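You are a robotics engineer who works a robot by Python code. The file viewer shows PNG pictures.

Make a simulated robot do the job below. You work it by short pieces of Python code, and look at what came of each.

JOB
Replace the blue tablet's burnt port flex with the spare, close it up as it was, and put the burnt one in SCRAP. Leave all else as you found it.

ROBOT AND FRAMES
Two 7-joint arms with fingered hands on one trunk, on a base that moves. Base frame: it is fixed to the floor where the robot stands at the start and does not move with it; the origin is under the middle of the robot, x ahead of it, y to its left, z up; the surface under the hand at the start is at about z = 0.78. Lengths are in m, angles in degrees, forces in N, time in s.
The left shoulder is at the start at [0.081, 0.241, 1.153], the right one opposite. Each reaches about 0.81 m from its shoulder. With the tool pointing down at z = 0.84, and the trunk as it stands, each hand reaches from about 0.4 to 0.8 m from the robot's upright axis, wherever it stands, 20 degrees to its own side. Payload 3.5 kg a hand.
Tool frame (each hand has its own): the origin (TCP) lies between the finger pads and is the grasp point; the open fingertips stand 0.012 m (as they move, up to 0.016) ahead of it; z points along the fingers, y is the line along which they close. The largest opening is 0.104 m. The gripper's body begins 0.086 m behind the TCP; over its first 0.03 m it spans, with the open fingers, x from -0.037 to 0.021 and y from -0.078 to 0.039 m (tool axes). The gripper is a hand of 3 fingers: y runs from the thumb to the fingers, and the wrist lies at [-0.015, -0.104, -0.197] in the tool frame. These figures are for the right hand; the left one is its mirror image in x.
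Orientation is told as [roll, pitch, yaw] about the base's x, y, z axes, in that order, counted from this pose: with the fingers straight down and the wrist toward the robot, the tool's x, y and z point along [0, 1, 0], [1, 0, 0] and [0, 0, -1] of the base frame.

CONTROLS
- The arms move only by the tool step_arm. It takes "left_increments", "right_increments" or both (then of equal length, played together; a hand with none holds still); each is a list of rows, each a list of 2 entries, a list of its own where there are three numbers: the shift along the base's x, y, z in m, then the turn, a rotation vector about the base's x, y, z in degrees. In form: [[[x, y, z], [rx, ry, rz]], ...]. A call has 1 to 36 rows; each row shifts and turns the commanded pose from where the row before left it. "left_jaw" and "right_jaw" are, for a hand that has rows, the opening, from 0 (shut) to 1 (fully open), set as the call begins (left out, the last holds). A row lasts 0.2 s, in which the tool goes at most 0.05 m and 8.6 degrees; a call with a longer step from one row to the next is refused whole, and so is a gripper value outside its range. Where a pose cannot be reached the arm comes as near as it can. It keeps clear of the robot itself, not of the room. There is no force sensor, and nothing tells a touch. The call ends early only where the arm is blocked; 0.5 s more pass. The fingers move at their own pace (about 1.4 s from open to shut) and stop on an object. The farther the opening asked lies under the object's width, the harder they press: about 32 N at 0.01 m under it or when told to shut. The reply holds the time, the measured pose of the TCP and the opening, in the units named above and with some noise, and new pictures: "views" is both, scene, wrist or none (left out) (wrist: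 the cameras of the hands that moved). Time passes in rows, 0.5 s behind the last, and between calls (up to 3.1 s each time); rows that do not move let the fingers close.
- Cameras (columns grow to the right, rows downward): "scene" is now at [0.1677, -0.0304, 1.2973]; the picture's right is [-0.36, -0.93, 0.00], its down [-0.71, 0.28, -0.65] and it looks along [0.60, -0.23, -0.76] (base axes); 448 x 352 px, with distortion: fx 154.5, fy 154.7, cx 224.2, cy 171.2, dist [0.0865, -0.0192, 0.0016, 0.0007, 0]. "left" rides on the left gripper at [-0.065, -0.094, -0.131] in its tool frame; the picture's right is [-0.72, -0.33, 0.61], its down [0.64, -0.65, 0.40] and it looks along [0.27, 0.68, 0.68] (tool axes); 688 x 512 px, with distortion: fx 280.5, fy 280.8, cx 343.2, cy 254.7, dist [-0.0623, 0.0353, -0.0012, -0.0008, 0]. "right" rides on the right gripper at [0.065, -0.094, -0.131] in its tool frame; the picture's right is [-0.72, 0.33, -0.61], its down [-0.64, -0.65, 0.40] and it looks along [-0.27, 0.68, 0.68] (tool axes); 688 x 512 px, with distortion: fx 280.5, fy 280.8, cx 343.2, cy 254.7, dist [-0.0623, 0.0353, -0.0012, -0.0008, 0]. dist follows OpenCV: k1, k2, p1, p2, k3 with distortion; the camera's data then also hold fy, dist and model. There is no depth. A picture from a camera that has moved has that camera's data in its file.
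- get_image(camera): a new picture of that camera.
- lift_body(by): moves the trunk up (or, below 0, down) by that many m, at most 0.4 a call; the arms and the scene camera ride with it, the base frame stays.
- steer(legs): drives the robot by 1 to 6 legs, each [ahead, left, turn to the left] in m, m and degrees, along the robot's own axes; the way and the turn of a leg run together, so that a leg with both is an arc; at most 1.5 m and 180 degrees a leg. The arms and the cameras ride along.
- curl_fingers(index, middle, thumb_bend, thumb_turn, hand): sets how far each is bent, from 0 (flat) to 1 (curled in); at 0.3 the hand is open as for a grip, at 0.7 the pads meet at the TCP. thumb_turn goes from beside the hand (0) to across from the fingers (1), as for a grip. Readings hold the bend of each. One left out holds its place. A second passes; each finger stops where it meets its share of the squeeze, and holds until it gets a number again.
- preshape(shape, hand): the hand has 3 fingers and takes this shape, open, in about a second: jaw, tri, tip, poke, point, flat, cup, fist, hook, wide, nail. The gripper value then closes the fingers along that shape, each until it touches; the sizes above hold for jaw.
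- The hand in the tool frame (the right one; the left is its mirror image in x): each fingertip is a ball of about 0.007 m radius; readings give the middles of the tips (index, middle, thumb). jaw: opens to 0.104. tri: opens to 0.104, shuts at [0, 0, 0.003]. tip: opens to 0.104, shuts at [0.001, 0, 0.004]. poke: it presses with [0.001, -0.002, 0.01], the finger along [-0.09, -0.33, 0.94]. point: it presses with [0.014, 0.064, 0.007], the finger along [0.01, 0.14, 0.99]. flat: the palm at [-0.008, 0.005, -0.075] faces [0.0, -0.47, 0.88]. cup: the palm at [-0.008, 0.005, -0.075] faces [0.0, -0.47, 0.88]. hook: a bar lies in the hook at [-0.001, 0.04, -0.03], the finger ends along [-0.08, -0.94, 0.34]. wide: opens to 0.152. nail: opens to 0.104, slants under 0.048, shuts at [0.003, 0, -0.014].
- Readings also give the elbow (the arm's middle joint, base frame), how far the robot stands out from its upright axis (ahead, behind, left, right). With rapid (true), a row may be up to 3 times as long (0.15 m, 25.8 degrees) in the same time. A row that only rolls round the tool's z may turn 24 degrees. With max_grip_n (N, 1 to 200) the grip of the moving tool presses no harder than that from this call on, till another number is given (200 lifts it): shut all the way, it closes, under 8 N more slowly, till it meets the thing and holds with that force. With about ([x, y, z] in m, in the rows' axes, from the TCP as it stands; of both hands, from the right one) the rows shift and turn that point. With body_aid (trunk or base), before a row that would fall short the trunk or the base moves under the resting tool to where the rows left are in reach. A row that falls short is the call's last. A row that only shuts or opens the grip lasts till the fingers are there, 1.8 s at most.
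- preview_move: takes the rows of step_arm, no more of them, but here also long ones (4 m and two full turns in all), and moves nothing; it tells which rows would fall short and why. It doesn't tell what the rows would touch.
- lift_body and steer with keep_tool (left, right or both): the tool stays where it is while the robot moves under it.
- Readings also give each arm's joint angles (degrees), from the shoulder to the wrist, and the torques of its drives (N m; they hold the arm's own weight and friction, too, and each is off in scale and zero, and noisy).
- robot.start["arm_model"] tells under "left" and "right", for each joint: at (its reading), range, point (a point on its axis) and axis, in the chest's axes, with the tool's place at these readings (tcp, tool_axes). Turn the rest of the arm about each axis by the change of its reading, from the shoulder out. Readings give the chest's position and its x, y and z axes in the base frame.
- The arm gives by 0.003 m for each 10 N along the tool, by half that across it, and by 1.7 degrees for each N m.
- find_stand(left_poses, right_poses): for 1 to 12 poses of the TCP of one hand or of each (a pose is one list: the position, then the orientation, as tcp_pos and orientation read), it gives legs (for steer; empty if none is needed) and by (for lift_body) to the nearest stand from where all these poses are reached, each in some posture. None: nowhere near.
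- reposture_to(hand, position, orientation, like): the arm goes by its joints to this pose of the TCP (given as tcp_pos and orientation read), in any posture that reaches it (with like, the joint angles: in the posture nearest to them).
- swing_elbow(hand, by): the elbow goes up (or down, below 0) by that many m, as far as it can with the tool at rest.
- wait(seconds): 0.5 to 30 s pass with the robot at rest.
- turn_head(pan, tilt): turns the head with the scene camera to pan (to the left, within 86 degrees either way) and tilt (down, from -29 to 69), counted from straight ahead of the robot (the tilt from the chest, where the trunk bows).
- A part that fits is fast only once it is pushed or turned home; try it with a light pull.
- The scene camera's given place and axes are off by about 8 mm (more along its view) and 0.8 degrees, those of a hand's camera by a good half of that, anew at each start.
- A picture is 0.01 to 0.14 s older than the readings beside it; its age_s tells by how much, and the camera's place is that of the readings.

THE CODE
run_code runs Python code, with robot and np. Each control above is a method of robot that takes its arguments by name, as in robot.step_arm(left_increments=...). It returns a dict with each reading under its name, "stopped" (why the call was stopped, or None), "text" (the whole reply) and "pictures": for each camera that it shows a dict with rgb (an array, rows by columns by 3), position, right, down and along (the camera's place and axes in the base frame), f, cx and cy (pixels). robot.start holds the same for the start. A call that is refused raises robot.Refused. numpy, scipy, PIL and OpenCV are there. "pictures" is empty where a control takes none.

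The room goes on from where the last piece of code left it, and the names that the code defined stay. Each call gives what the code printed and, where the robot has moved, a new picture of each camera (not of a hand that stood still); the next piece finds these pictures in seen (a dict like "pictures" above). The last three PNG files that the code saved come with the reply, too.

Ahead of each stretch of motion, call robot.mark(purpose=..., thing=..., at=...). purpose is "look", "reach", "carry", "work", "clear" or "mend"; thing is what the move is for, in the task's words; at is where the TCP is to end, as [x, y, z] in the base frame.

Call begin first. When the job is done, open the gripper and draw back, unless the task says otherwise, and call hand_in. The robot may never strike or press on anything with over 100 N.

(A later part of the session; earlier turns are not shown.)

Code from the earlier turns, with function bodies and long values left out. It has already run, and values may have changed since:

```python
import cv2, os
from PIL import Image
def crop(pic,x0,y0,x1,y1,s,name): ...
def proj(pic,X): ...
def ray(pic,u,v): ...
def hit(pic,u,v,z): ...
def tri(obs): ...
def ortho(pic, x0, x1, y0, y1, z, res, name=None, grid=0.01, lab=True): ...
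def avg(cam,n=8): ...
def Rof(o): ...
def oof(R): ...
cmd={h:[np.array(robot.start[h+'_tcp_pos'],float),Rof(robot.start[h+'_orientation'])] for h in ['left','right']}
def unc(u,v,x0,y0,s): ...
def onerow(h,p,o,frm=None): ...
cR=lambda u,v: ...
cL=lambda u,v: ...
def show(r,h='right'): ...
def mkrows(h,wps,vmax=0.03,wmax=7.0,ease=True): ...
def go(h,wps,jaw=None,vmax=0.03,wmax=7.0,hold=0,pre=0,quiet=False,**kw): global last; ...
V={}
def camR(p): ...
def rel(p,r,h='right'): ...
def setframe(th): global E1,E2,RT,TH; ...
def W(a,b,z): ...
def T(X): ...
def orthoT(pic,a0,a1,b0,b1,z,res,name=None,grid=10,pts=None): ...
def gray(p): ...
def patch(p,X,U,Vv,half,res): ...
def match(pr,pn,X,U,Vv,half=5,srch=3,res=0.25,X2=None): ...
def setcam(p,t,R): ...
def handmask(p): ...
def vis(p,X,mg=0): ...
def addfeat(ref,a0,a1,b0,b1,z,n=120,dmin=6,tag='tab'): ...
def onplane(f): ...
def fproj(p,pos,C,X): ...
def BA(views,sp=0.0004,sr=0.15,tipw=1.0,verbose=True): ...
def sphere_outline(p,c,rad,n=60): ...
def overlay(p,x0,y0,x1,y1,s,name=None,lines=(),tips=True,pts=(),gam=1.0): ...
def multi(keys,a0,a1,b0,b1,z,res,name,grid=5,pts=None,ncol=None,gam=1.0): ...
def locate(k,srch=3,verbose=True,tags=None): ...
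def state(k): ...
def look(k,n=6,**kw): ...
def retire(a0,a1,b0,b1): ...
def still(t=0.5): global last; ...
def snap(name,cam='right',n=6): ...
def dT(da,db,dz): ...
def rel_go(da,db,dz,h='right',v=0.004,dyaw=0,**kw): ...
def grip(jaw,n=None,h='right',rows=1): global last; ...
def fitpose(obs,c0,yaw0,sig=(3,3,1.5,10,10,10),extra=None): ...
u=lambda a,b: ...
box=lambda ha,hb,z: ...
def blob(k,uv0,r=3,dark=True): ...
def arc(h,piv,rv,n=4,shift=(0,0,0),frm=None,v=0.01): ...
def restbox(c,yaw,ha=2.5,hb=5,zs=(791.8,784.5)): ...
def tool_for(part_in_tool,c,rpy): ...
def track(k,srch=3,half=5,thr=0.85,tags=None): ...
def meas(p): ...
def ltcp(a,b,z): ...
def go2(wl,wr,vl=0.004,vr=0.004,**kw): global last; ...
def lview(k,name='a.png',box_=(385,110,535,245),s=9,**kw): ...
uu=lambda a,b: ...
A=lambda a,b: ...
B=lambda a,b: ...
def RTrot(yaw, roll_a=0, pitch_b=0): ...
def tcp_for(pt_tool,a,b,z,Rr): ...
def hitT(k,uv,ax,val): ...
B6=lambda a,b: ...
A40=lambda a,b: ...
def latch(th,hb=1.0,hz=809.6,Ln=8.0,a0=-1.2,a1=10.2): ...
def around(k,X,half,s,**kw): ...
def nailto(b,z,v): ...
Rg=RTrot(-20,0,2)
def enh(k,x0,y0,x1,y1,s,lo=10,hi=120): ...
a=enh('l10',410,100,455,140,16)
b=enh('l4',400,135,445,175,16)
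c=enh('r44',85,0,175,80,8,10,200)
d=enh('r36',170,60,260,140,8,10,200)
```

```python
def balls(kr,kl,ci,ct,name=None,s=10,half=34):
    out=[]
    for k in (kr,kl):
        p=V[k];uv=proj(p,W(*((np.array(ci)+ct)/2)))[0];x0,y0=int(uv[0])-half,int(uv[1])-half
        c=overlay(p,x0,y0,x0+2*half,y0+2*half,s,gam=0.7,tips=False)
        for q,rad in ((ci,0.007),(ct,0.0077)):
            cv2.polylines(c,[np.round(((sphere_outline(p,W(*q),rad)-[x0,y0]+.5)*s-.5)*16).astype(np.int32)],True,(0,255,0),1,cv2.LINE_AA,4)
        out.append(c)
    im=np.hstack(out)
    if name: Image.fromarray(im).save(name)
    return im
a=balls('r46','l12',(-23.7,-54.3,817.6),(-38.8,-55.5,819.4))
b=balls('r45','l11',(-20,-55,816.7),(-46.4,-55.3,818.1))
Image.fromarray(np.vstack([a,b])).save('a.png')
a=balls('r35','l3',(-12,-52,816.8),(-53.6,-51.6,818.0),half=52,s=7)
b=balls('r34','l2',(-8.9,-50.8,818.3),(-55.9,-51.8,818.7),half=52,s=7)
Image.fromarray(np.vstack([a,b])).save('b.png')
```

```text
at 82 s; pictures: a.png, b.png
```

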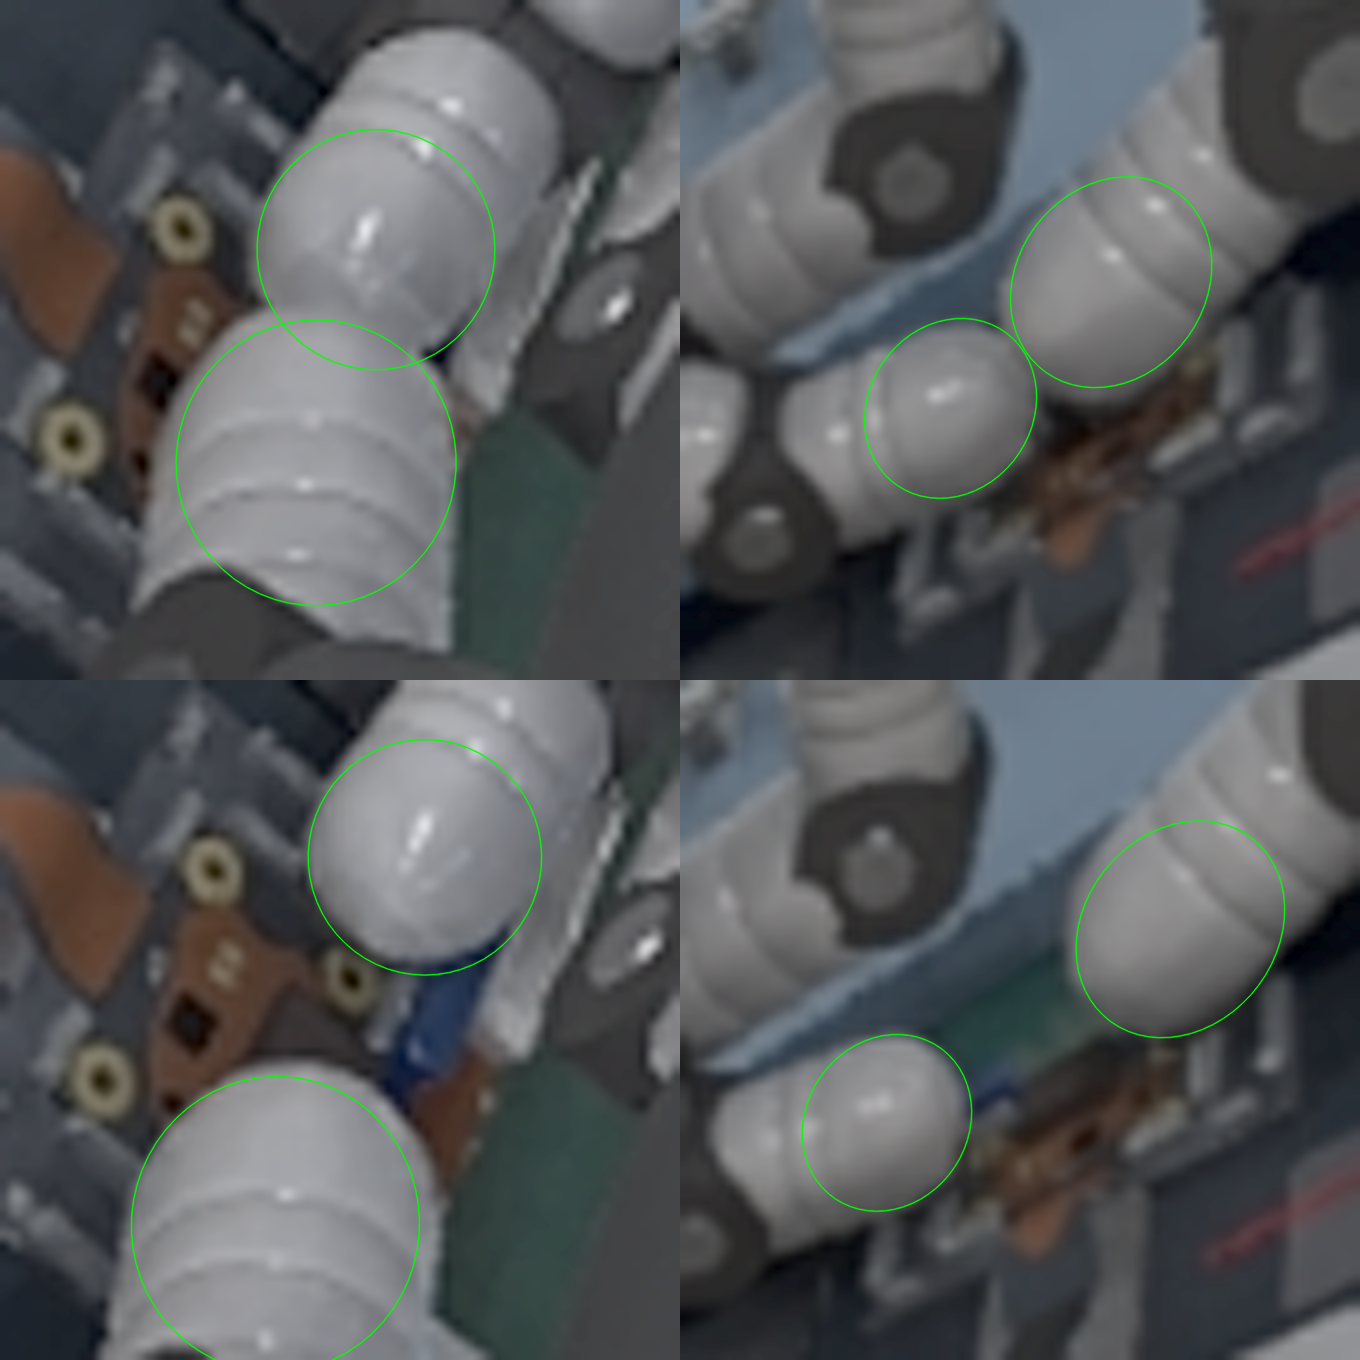

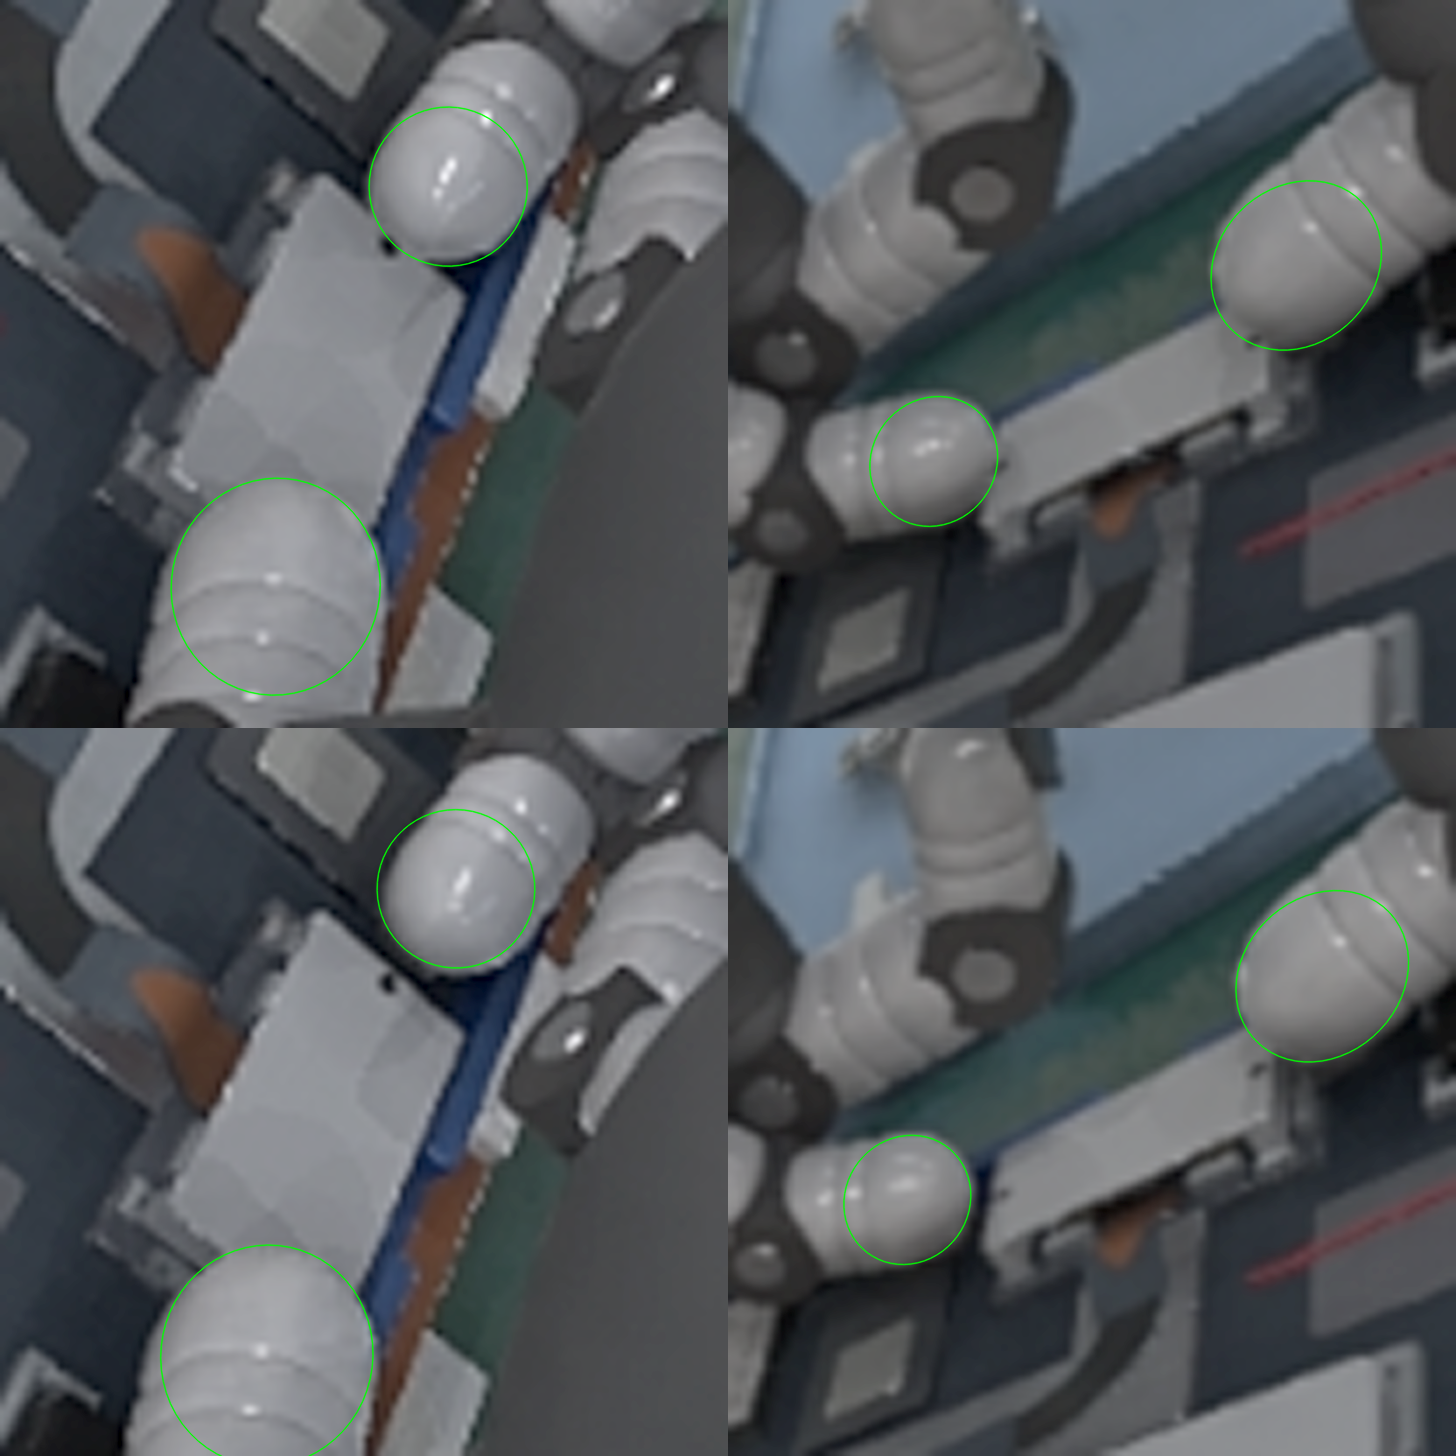

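```python
robot.mark(purpose='work',thing='burnt port flex (lift it out)',at=list(map(float,cmd['right'][0]+[0,0,0.004])))
r=rel_go(0,0,4,v=0.0015)
look('r47',srch=3)
a=overlay(V['r47'],275,200,375,365,5,gam=0.6)
b=lview('l13',None,(400,85,490,200),7)
a=np.pad(a,((0,max(0,b.shape[0]-a.shape[0])),(0,0),(0,0)));b=np.pad(b,((0,max(0,a.shape[0]-b.shape[0])),(0,0),(0,0)))
Image.fromarray(np.hstack([a,b])).save('a.png')
```

```text
t 83.3 stop None | pos [0.5426, -0.177, 0.808] ori [-0.1, 1.9, -20.1] w 0.0004 tips [[0.0042, 0.0068, -0.0148], [-0.0083, -0.0032, -0.0576], [0.0032, -0.0055, -0.0172]] bend [0.76, 1.0, 1.0, 1.0]
   q [34.5, 12.3, -27.5, 104.8, -3.4, -96.7, 45.4] tq [9.44, 0.11, 1.83, 4.42, -0.42, 0.26, 0.11] chest [0.061, -0.0001, 1.1558]
   cmd [ 0.5419 -0.1772  0.8072] [  0.   2. -20.] rows 3
r47 n 141 med 0.1 vis-meas [ 0.52 -0.67 -0.83  0.05 -0.09  0.08]
  tcpT [-33.41 -57.72 807.17] ori [ -0.02   1.83 -20.02] cmdT [-34.5 -57.5 807.2] index [-26.1 -53.5 821.7] thumb [-38.4 -54.5 824.5] mid [-32.3 -54.  823.1]
at 83 s; pictures: scene, right, a.png
```

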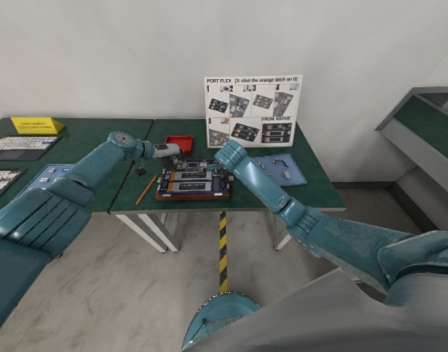

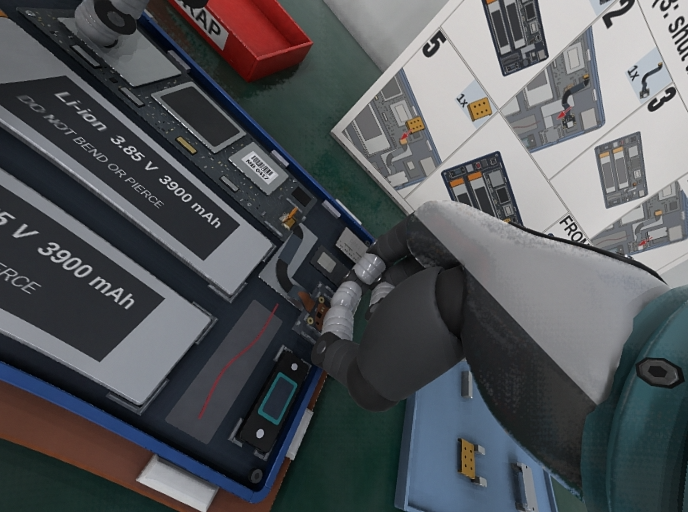

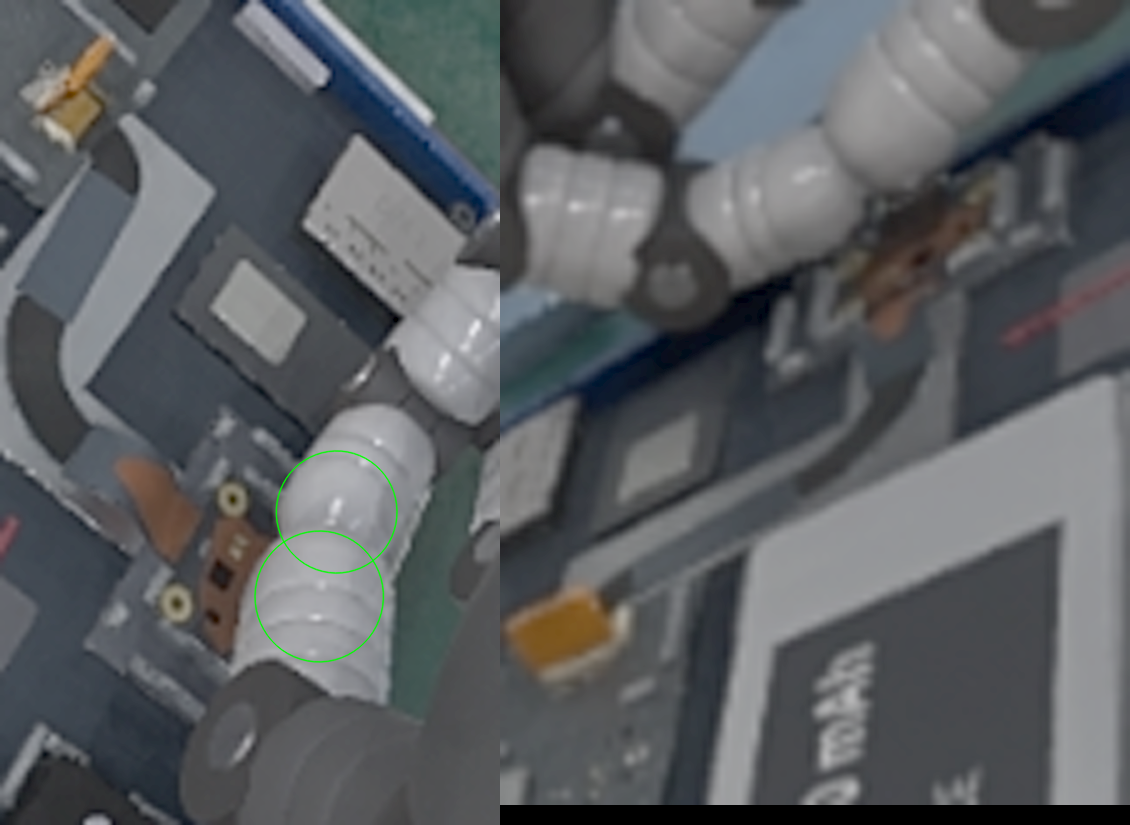

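```python
multi(['r44','r47','l10','l13'],-48,14,-66,6,808.6,0.1,'b.png',gam=0.55,ncol=2)
# hump edges: overlay of a profile in several views
def hump(hz,b0=-27.3,b1=-44.3,bp=-35.0,a0=-36.7,a1=-28.9,z0=808.6):
    bb=np.linspace(b0,b1,25);ph=np.where(bb>bp,(bb-b0)/(bp-b0),(bb-b1)/(bp-b1));zz=z0+hz*np.sin(ph*np.pi/2)**2
    return [[W(a,b,z) for b,z in zip(bb,zz)] for a in (a0,a1)]
ims=[around(k,W(-33,-36,810),22,11,lines=hump(2.5)) for k in ['r40','r44','l5','r2b','r24','r1']]
Image.fromarray(np.vstack([np.hstack(ims[:3]),np.hstack(ims[3:])])).save('a.png')
```

```text
at 83 s; pictures: b.png, a.png
```

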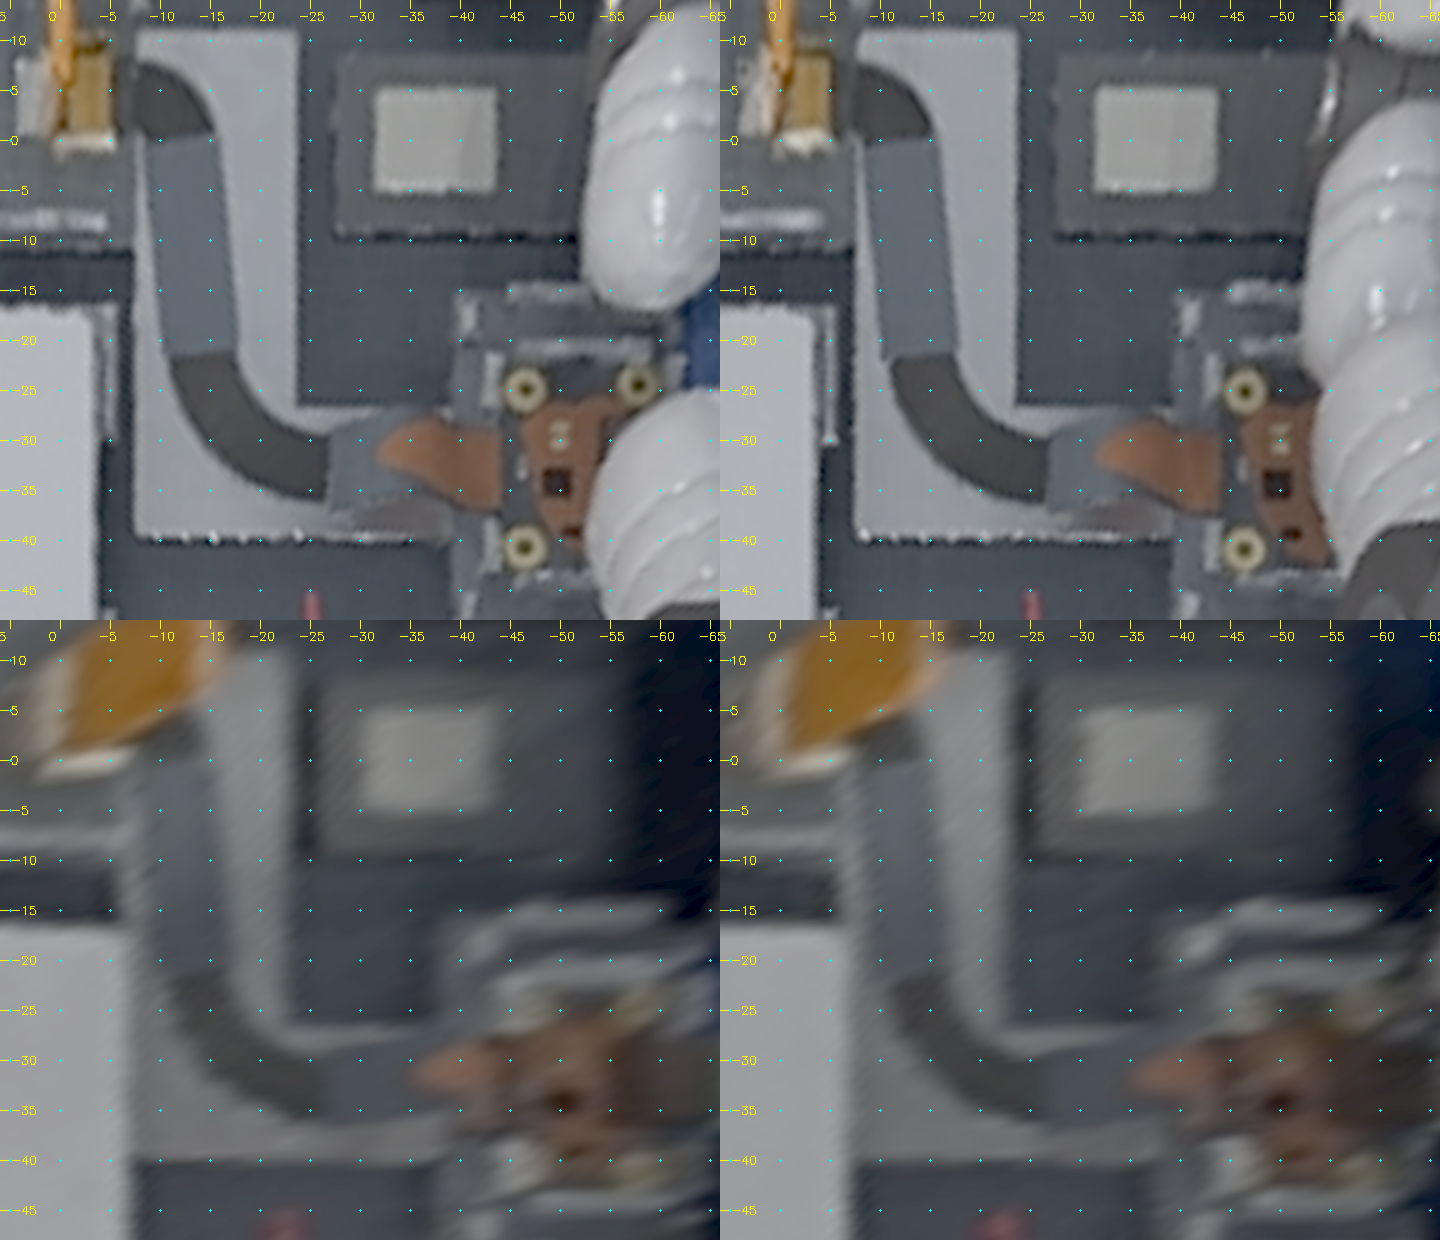

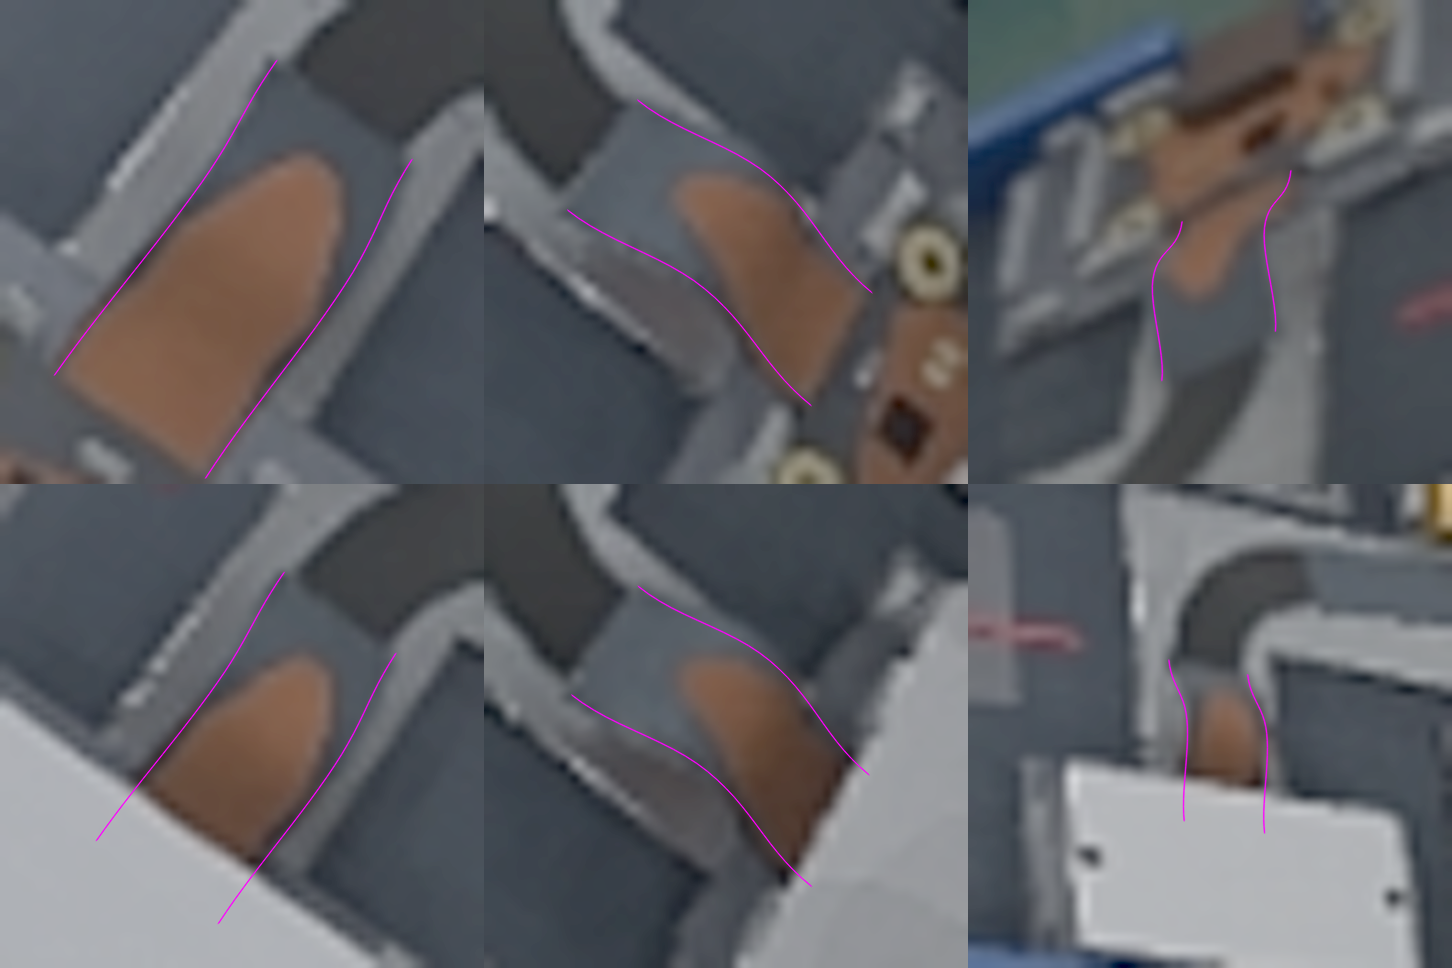

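```python
robot.mark(purpose='reach',thing='burnt port flex (by its hump)',at=list(map(float,W(-33.7,-36.5,802))))
c,Rr=cmd['right']
r=go('right',[(c+dT(0.2,3,2),Rg,0.003),(W(-34.0,-35,809.5),Rg,0.006),(W(-34.0,-36.3,807),Rg,0.002)],jaw=0.08,hold=1)
look('r48',srch=3)
a=overlay(V['r48'],295,265,375,365,8,gam=0.6,lines=hump(2.7,bp=-34.3))
b=lview('l14',None,(405,95,475,175),10,lines=hump(2.7,bp=-34.3))
Image.fromarray(np.hstack([a,b])).save('a.png')
```

```text
t 84.9 stop None | pos [0.5495, -0.158, 0.8082] ori [-0.1, 1.9, -20.1] w 0.01 tips [[0.0024, 0.0118, -0.0135], [-0.009, -0.004, -0.0477], [0.0019, -0.0113, -0.0159]] bend [0.74, 0.93, 0.5, 1.0]
   q [37.6, 11.9, -31.9, 101.5, -2.6, -96.6, 49.3] tq [9.98, 0.62, 2.48, 4.49, -0.37, 0.43, 0.06] chest [0.0607, -0.0001, 1.1565]
   cmd [ 0.5496 -0.1575  0.807 ] [  0.   2. -20.] rows 7
r48 n 138 med 0.09 vis-meas [ 0.1   0.29 -1.73  0.02 -0.04  0.08]
  tcpT [-33.85 -36.54 806.47] ori [ -0.07   1.87 -20.02] cmdT [-34.  -36.3 807. ] index [-21.6 -34.1 819.6] thumb [-44.6 -34.6 822.7] mid [-33.1 -34.4 821.2]
at 85 s; pictures: scene, right, a.png
```

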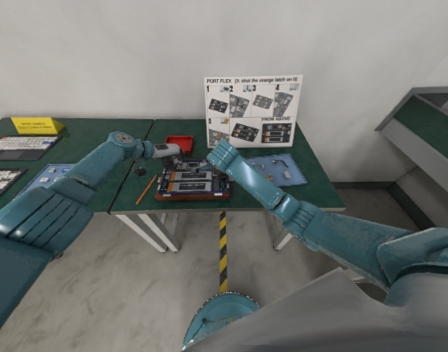

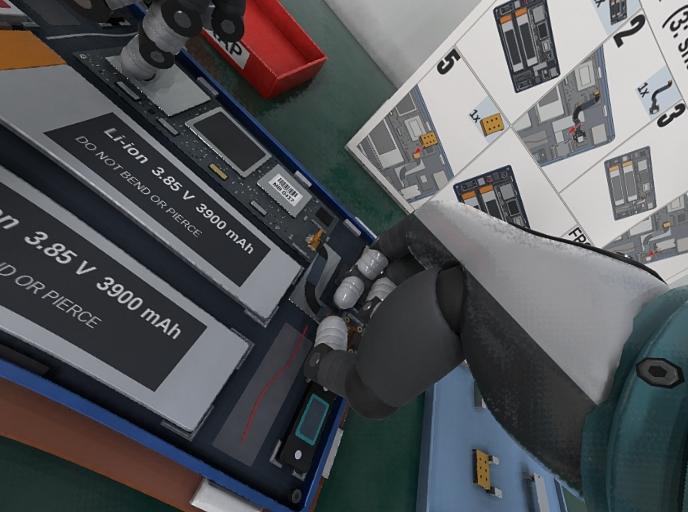

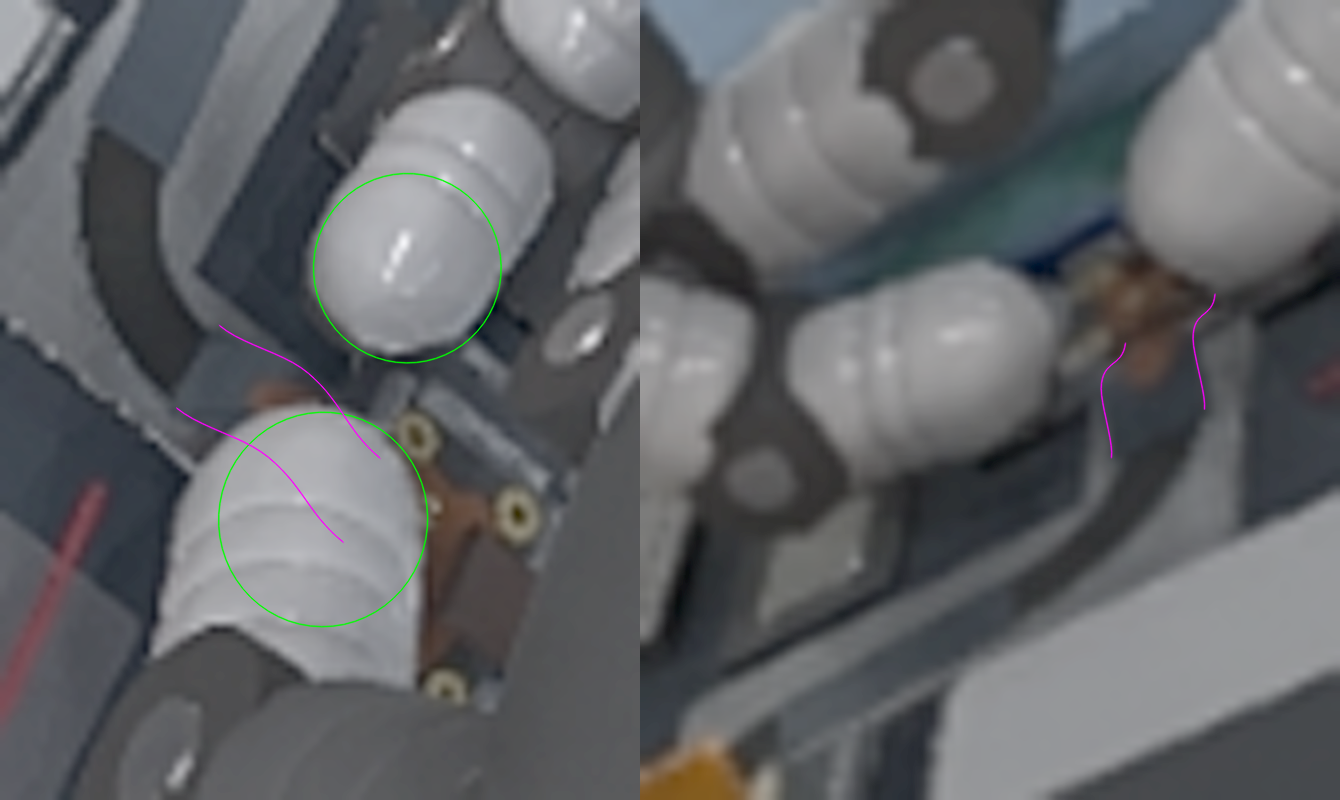

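```python
r=rel_go(-0.3,0,-4.3,v=0.0015)
look('r49',srch=3)
a=overlay(V['r49'],295,265,375,365,8,gam=0.6,lines=hump(2.7,bp=-34.3))
b=lview('l15',None,(405,95,475,175),10,lines=hump(2.7,bp=-34.3))
Image.fromarray(np.hstack([a,b])).save('a.png')
```

```text
t 85.9 stop None | pos [0.5499, -0.157, 0.8036] ori [-0.1, 1.9, -20.1] w 0.01 tips [[0.0024, 0.0118, -0.0135], [-0.009, -0.004, -0.0477], [0.0019, -0.0113, -0.0159]] bend [0.74, 0.93, 0.5, 1.0]
   q [37.3, 11.9, -32.0, 101.2, -2.8, -96.0, 49.4] tq [9.87, 0.45, 2.03, 4.26, -0.44, 0.44, 0.09] chest [0.0607, -0.0001, 1.1565]
   cmd [ 0.5494 -0.1574  0.8027] [  0.   2. -20.] rows 3
r49 n 136 med 0.09 vis-meas [ 0.18 -1.13 -0.64  0.03 -0.05  0.06]
  tcpT [-33.74 -36.88 802.96] ori [ -0.06   1.87 -20.04] cmdT [-34.3 -36.3 802.7] index [-21.5 -34.5 816.1] thumb [-44.5 -35.  819.2] mid [-33.  -34.7 817.6]
at 86 s; pictures: scene, right, a.png
```

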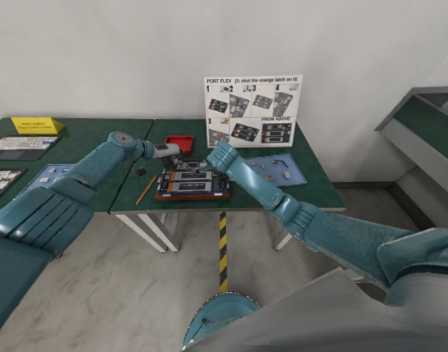

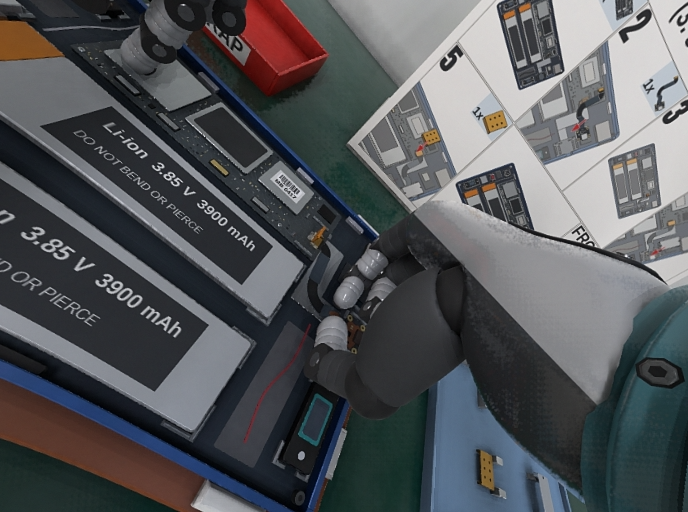

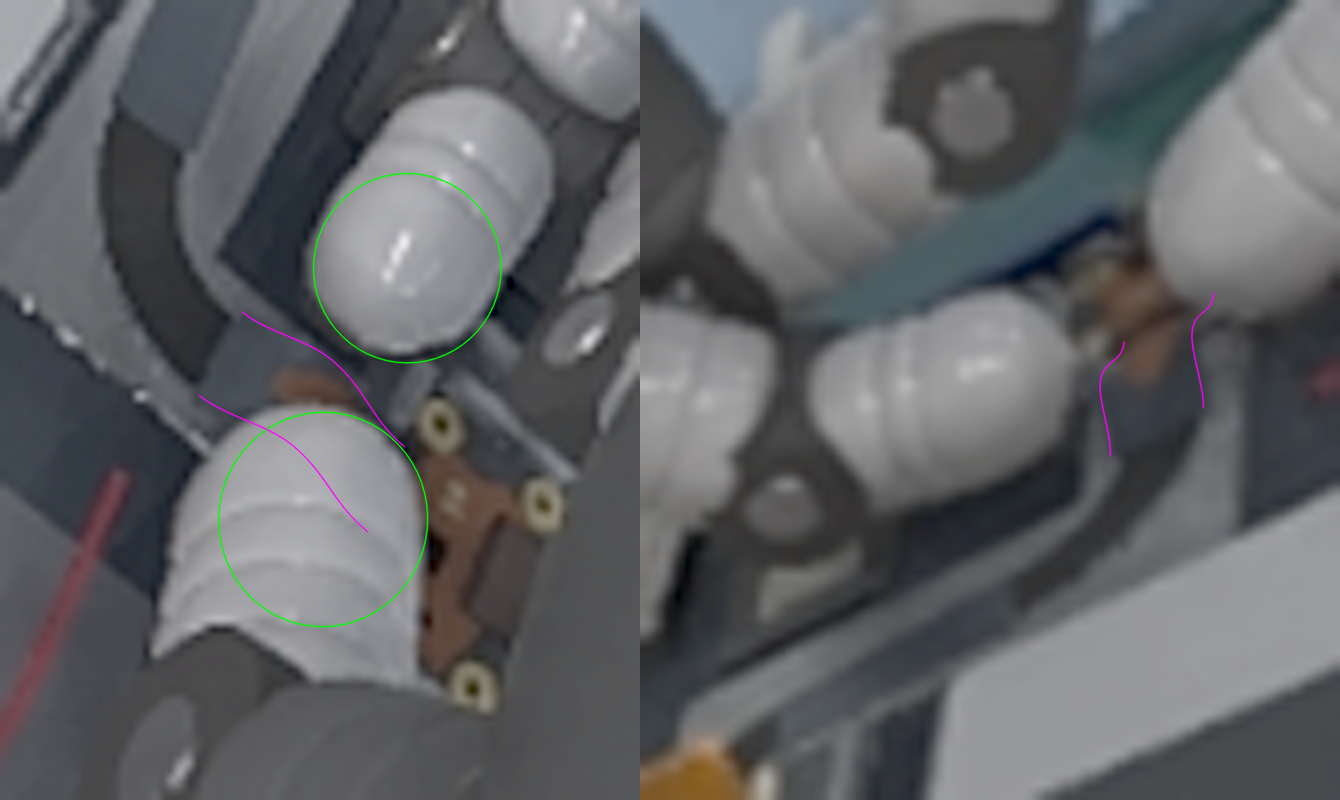

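```python
c,Rr=cmd['right']
piv=c+Rr@np.array([0.002,0.007,-0.006])
r=go('right',arc('right',piv,-E2*4,n=2,shift=dT(0,0,-0.7),v=0.002),wmax=2.5)
look('r50',srch=3)
grip(0,5)
look('r51',srch=3)
a=overlay(V['r51'],295,265,375,365,8,gam=0.6,lines=hump(2.7,bp=-34.3))
b=lview('l16',None,(405,95,475,175),10,lines=hump(2.7,bp=-34.3))
Image.fromarray(np.hstack([a,b])).save('a.png')
```

```text
t 86.5 stop None | pos [0.5495, -0.157, 0.8023] ori [-0.1, -1.8, -20.1] w 0.01 tips [[0.0024, 0.0118, -0.0135], [-0.009, -0.004, -0.0477], [0.0019, -0.0113, -0.0159]] bend [0.74, 0.93, 0.5, 1.0]
   q [35.6, 12.7, -33.6, 103.1, -6.2, -93.9, 51.0] tq [9.78, 0.77, 2.26, 4.46, -0.49, 0.45, 0.1] chest [0.0607, -0.0001, 1.1564]
   cmd [ 0.5497 -0.1575  0.8015] [ -0.  -2. -20.] rows 2
r50 n 137 med 0.09 vis-meas [ 0.11 -1.24 -0.77 -0.04  0.04  0.06]
  tcpT [-34.19 -37.14 801.53] ori [ -0.15  -1.77 -20.04] cmdT [-33.88 -36.3  801.51] index [-22.8 -34.7 815.4] thumb [-46.  -35.2 817.1] mid [-34.4 -34.9 816.2]
t 87.6 stop None | pos [0.5502, -0.1581, 0.8032] ori [-0.1, -1.9, -20.2] w 0.0048 tips [[0.0025, 0.0094, -0.0131], [-0.0091, -0.0045, -0.0504], [0.003, -0.0099, -0.0157]] bend [0.75, 0.96, 0.5, 1.0]
   q [35.7, 12.7, -33.5, 102.9, -6.1, -93.8, 51.0] tq [8.88, -0.58, 1.54, 4.06, 0.09, -0.17, -0.02] chest [0.061, -0.0002, 1.1565]
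r51 n 137 med 0.1 vis-meas [ 0.45 -0.36 -0.98  0.    0.05  0.13]
  tcpT [-32.81 -37.05 802.22] ori [ -0.11  -1.85 -20.07] cmdT [-33.88 -36.3  801.51] index [-23.8 -34.5 815.6] thumb [-43.2 -34.  817.6] mid [-33.5 -34.3 816.6]
at 88 s; pictures: scene, right, a.png
```

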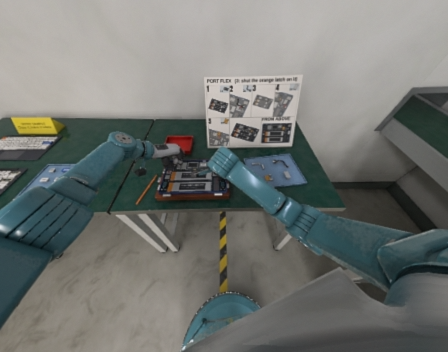

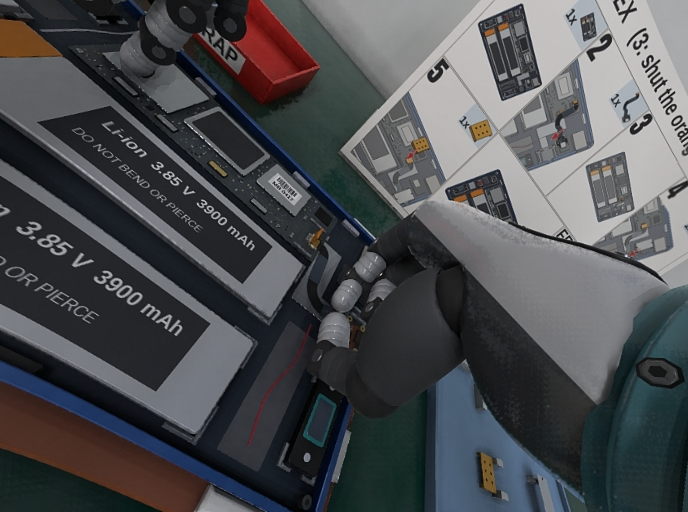

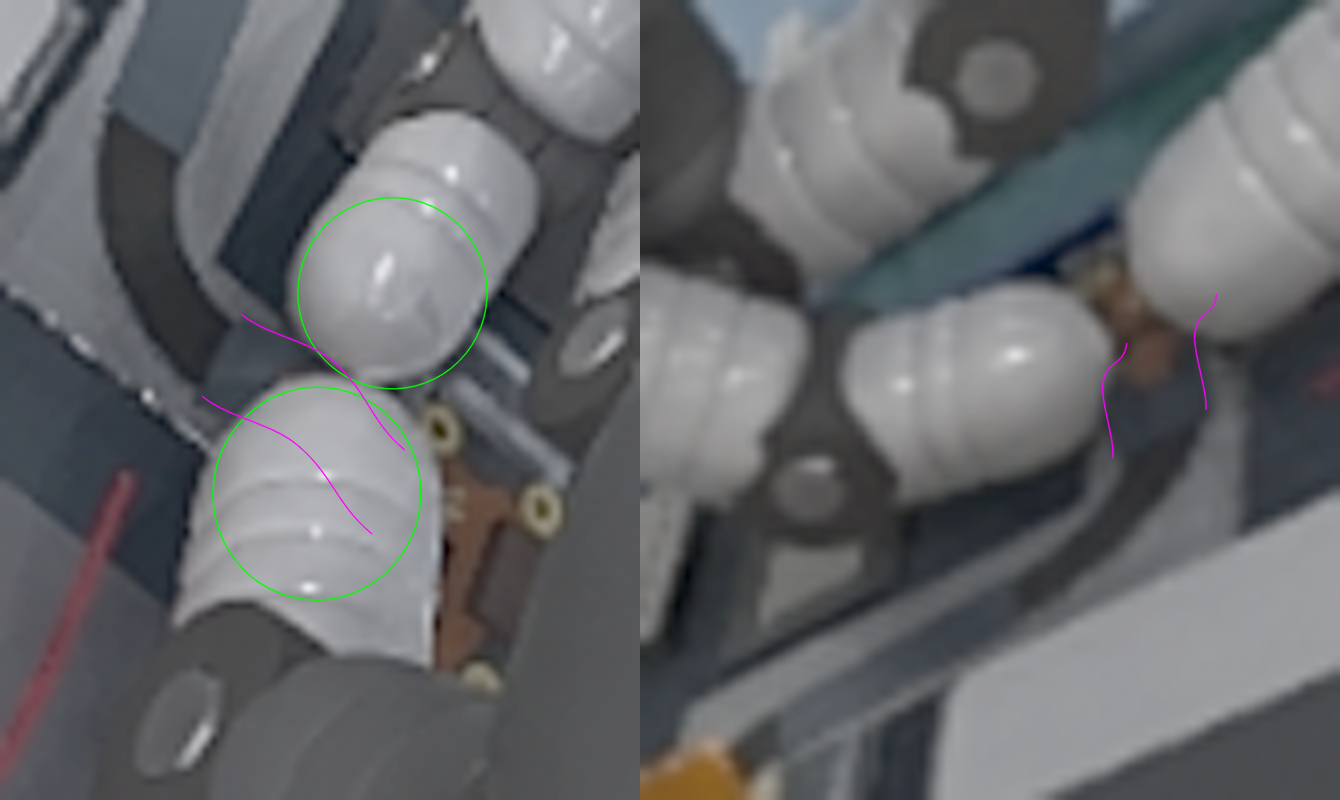

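```python
robot.mark(purpose="carry", thing="burnt port flex", at=list(cmd['right'][0]+[0,0,0.03]))
rel_go(0,0,6,v=0.002)
look('r52',srch=4)
a=around('r52',W(-25,-30,812),95,5)
b=lview('l17',None,(385,110,535,245),7)
Image.fromarray(a).save('a.png');Image.fromarray(b).save('b.png')
```

```text
t 88.7 stop None | pos [0.5499, -0.1567, 0.8085] ori [0.0, -1.9, -20.1] w 0.0016 tips [[0.0034, 0.0054, -0.015], [-0.0093, -0.0028, -0.0571], [0.003, -0.0077, -0.0164]] bend [0.76, 1.0, 0.5, 1.0]
   q [36.0, 12.6, -33.4, 103.6, -6.0, -94.8, 50.7] tq [9.59, 0.06, 2.24, 3.96, -0.43, 0.37, 0.08] chest [0.0606, 0.0, 1.1565]
   cmd [ 0.5497 -0.1575  0.8075] [ -0.  -2. -20.] rows 3
r52 n 138 med 0.08 vis-meas [-0.06 -0.97 -1.01 -0.04  0.07  0.1 ]
  tcpT [-34.08 -36.44 807.49] ori [ -0.06  -1.85 -19.99] cmdT [-33.88 -36.3  807.51] index [-29.2 -33.  822.7] thumb [-42.3 -33.4 823.6] mid [-35.7 -33.2 823.1]
at 89 s; pictures: scene, right, a.png, b.png
```

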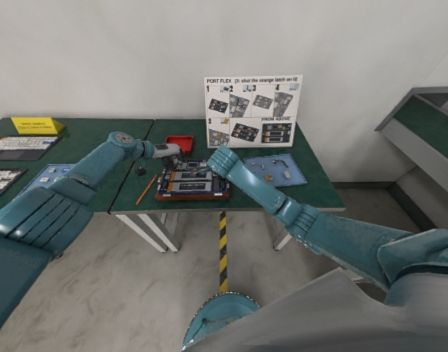

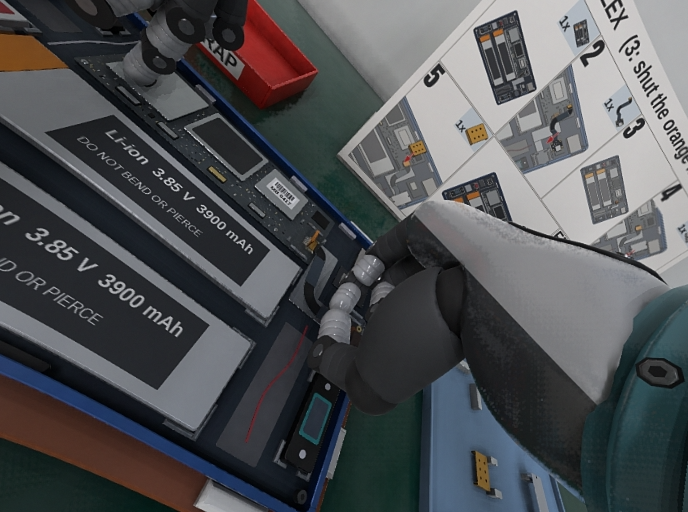

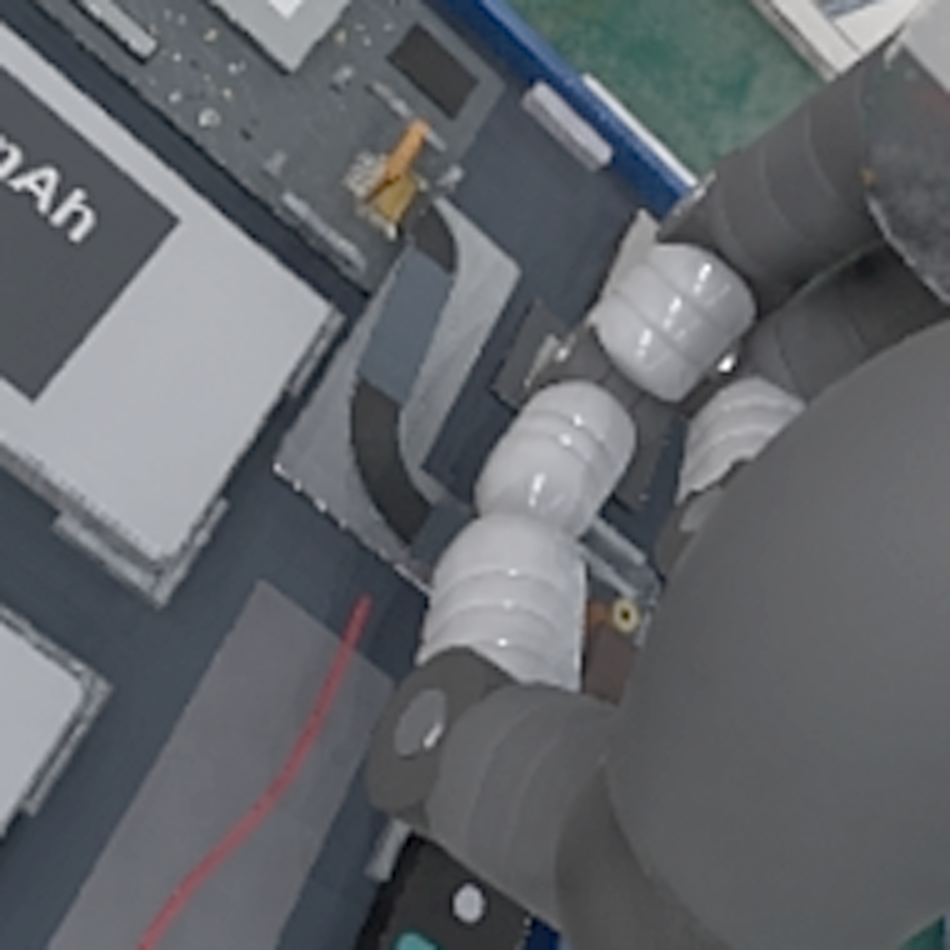

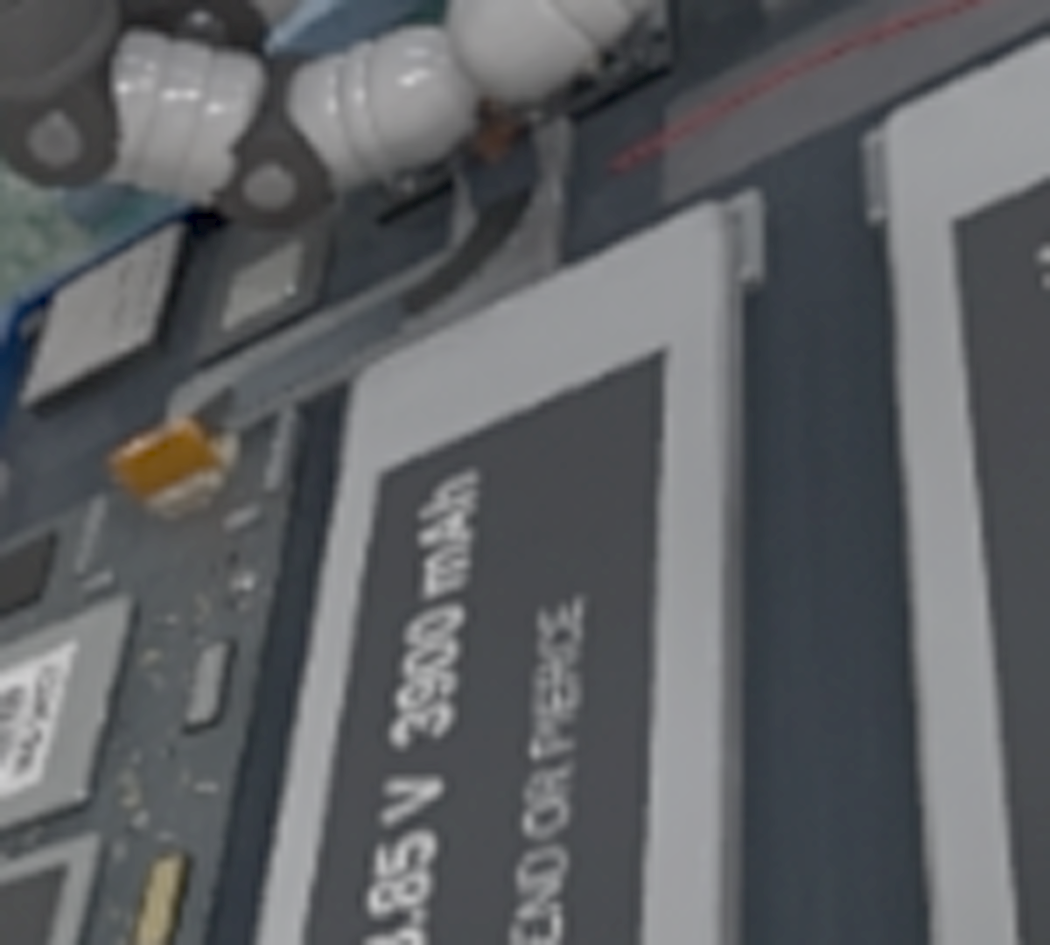

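```python
print([k for k in V if k[0]=='r'][-14:], [k for k in V if k[0]=='l'])
for k in ['r48','r49','r50','r51','r52']:
    if k in V and 'tcp' in V[k]: print(k); state(k); print(V[k]['read']['right_gripper_width'])
multi(['r40','r44','r47','r50','r51','r52'],-55,15,-70,10,808.6,7,'a.png',grid=10,ncol=3,gam=0.6)
ims=[overlay(V[k],425,105,495,165,9,None,gam=0.5,tips=False) for k in ['l10','l15','l16','l17']]
Image.fromarray(np.vstack([np.hstack(ims[:2]),np.hstack(ims[2:])])).save('b.png')
```

```text
['r39', 'r40', 'r41', 'r42', 'r43', 'r44', 'r45', 'r46', 'r47', 'r48', 'r49', 'r50', 'r51', 'r52'] ['l0', 'l1', 'l2', 'l3', 'l4', 'l5', 'l6', 'l7', 'l8', 'l9', 'l10', 'l11', 'l12', 'l13', 'l14', 'l15', 'l16', 'l17']
r48
  tcpT [-33.85 -36.54 806.47] ori [ -0.07   1.87 -20.02] cmdT [-34.  -36.3 807. ] index [-21.6 -34.1 819.6] thumb [-44.6 -34.6 822.7] mid [-33.1 -34.4 821.2]
0.01
r49
  tcpT [-33.74 -36.88 802.96] ori [ -0.06   1.87 -20.04] cmdT [-34.3 -36.3 802.7] index [-21.5 -34.5 816.1] thumb [-44.5 -35.  819.2] mid [-33.  -34.7 817.6]
0.01
r50
  tcpT [-34.19 -37.14 801.53] ori [ -0.15  -1.77 -20.04] cmdT [-33.88 -36.3  801.51] index [-22.8 -34.7 815.4] thumb [-46.  -35.2 817.1] mid [-34.4 -34.9 816.2]
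0.01
r51
  tcpT [-32.81 -37.05 802.22] ori [ -0.11  -1.85 -20.07] cmdT [-33.88 -36.3  801.51] index [-23.8 -34.5 815.6] thumb [-43.2 -34.  817.6] mid [-33.5 -34.3 816.6]
0.0048
r52
  tcpT [-34.08 -36.44 807.49] ori [ -0.06  -1.85 -19.99] cmdT [-33.88 -36.3  807.51] index [-29.2 -33.  822.7] thumb [-42.3 -33.4 823.6] mid [-35.7 -33.2 823.1]
0.0016
at 89 s; pictures: a.png, b.png
```

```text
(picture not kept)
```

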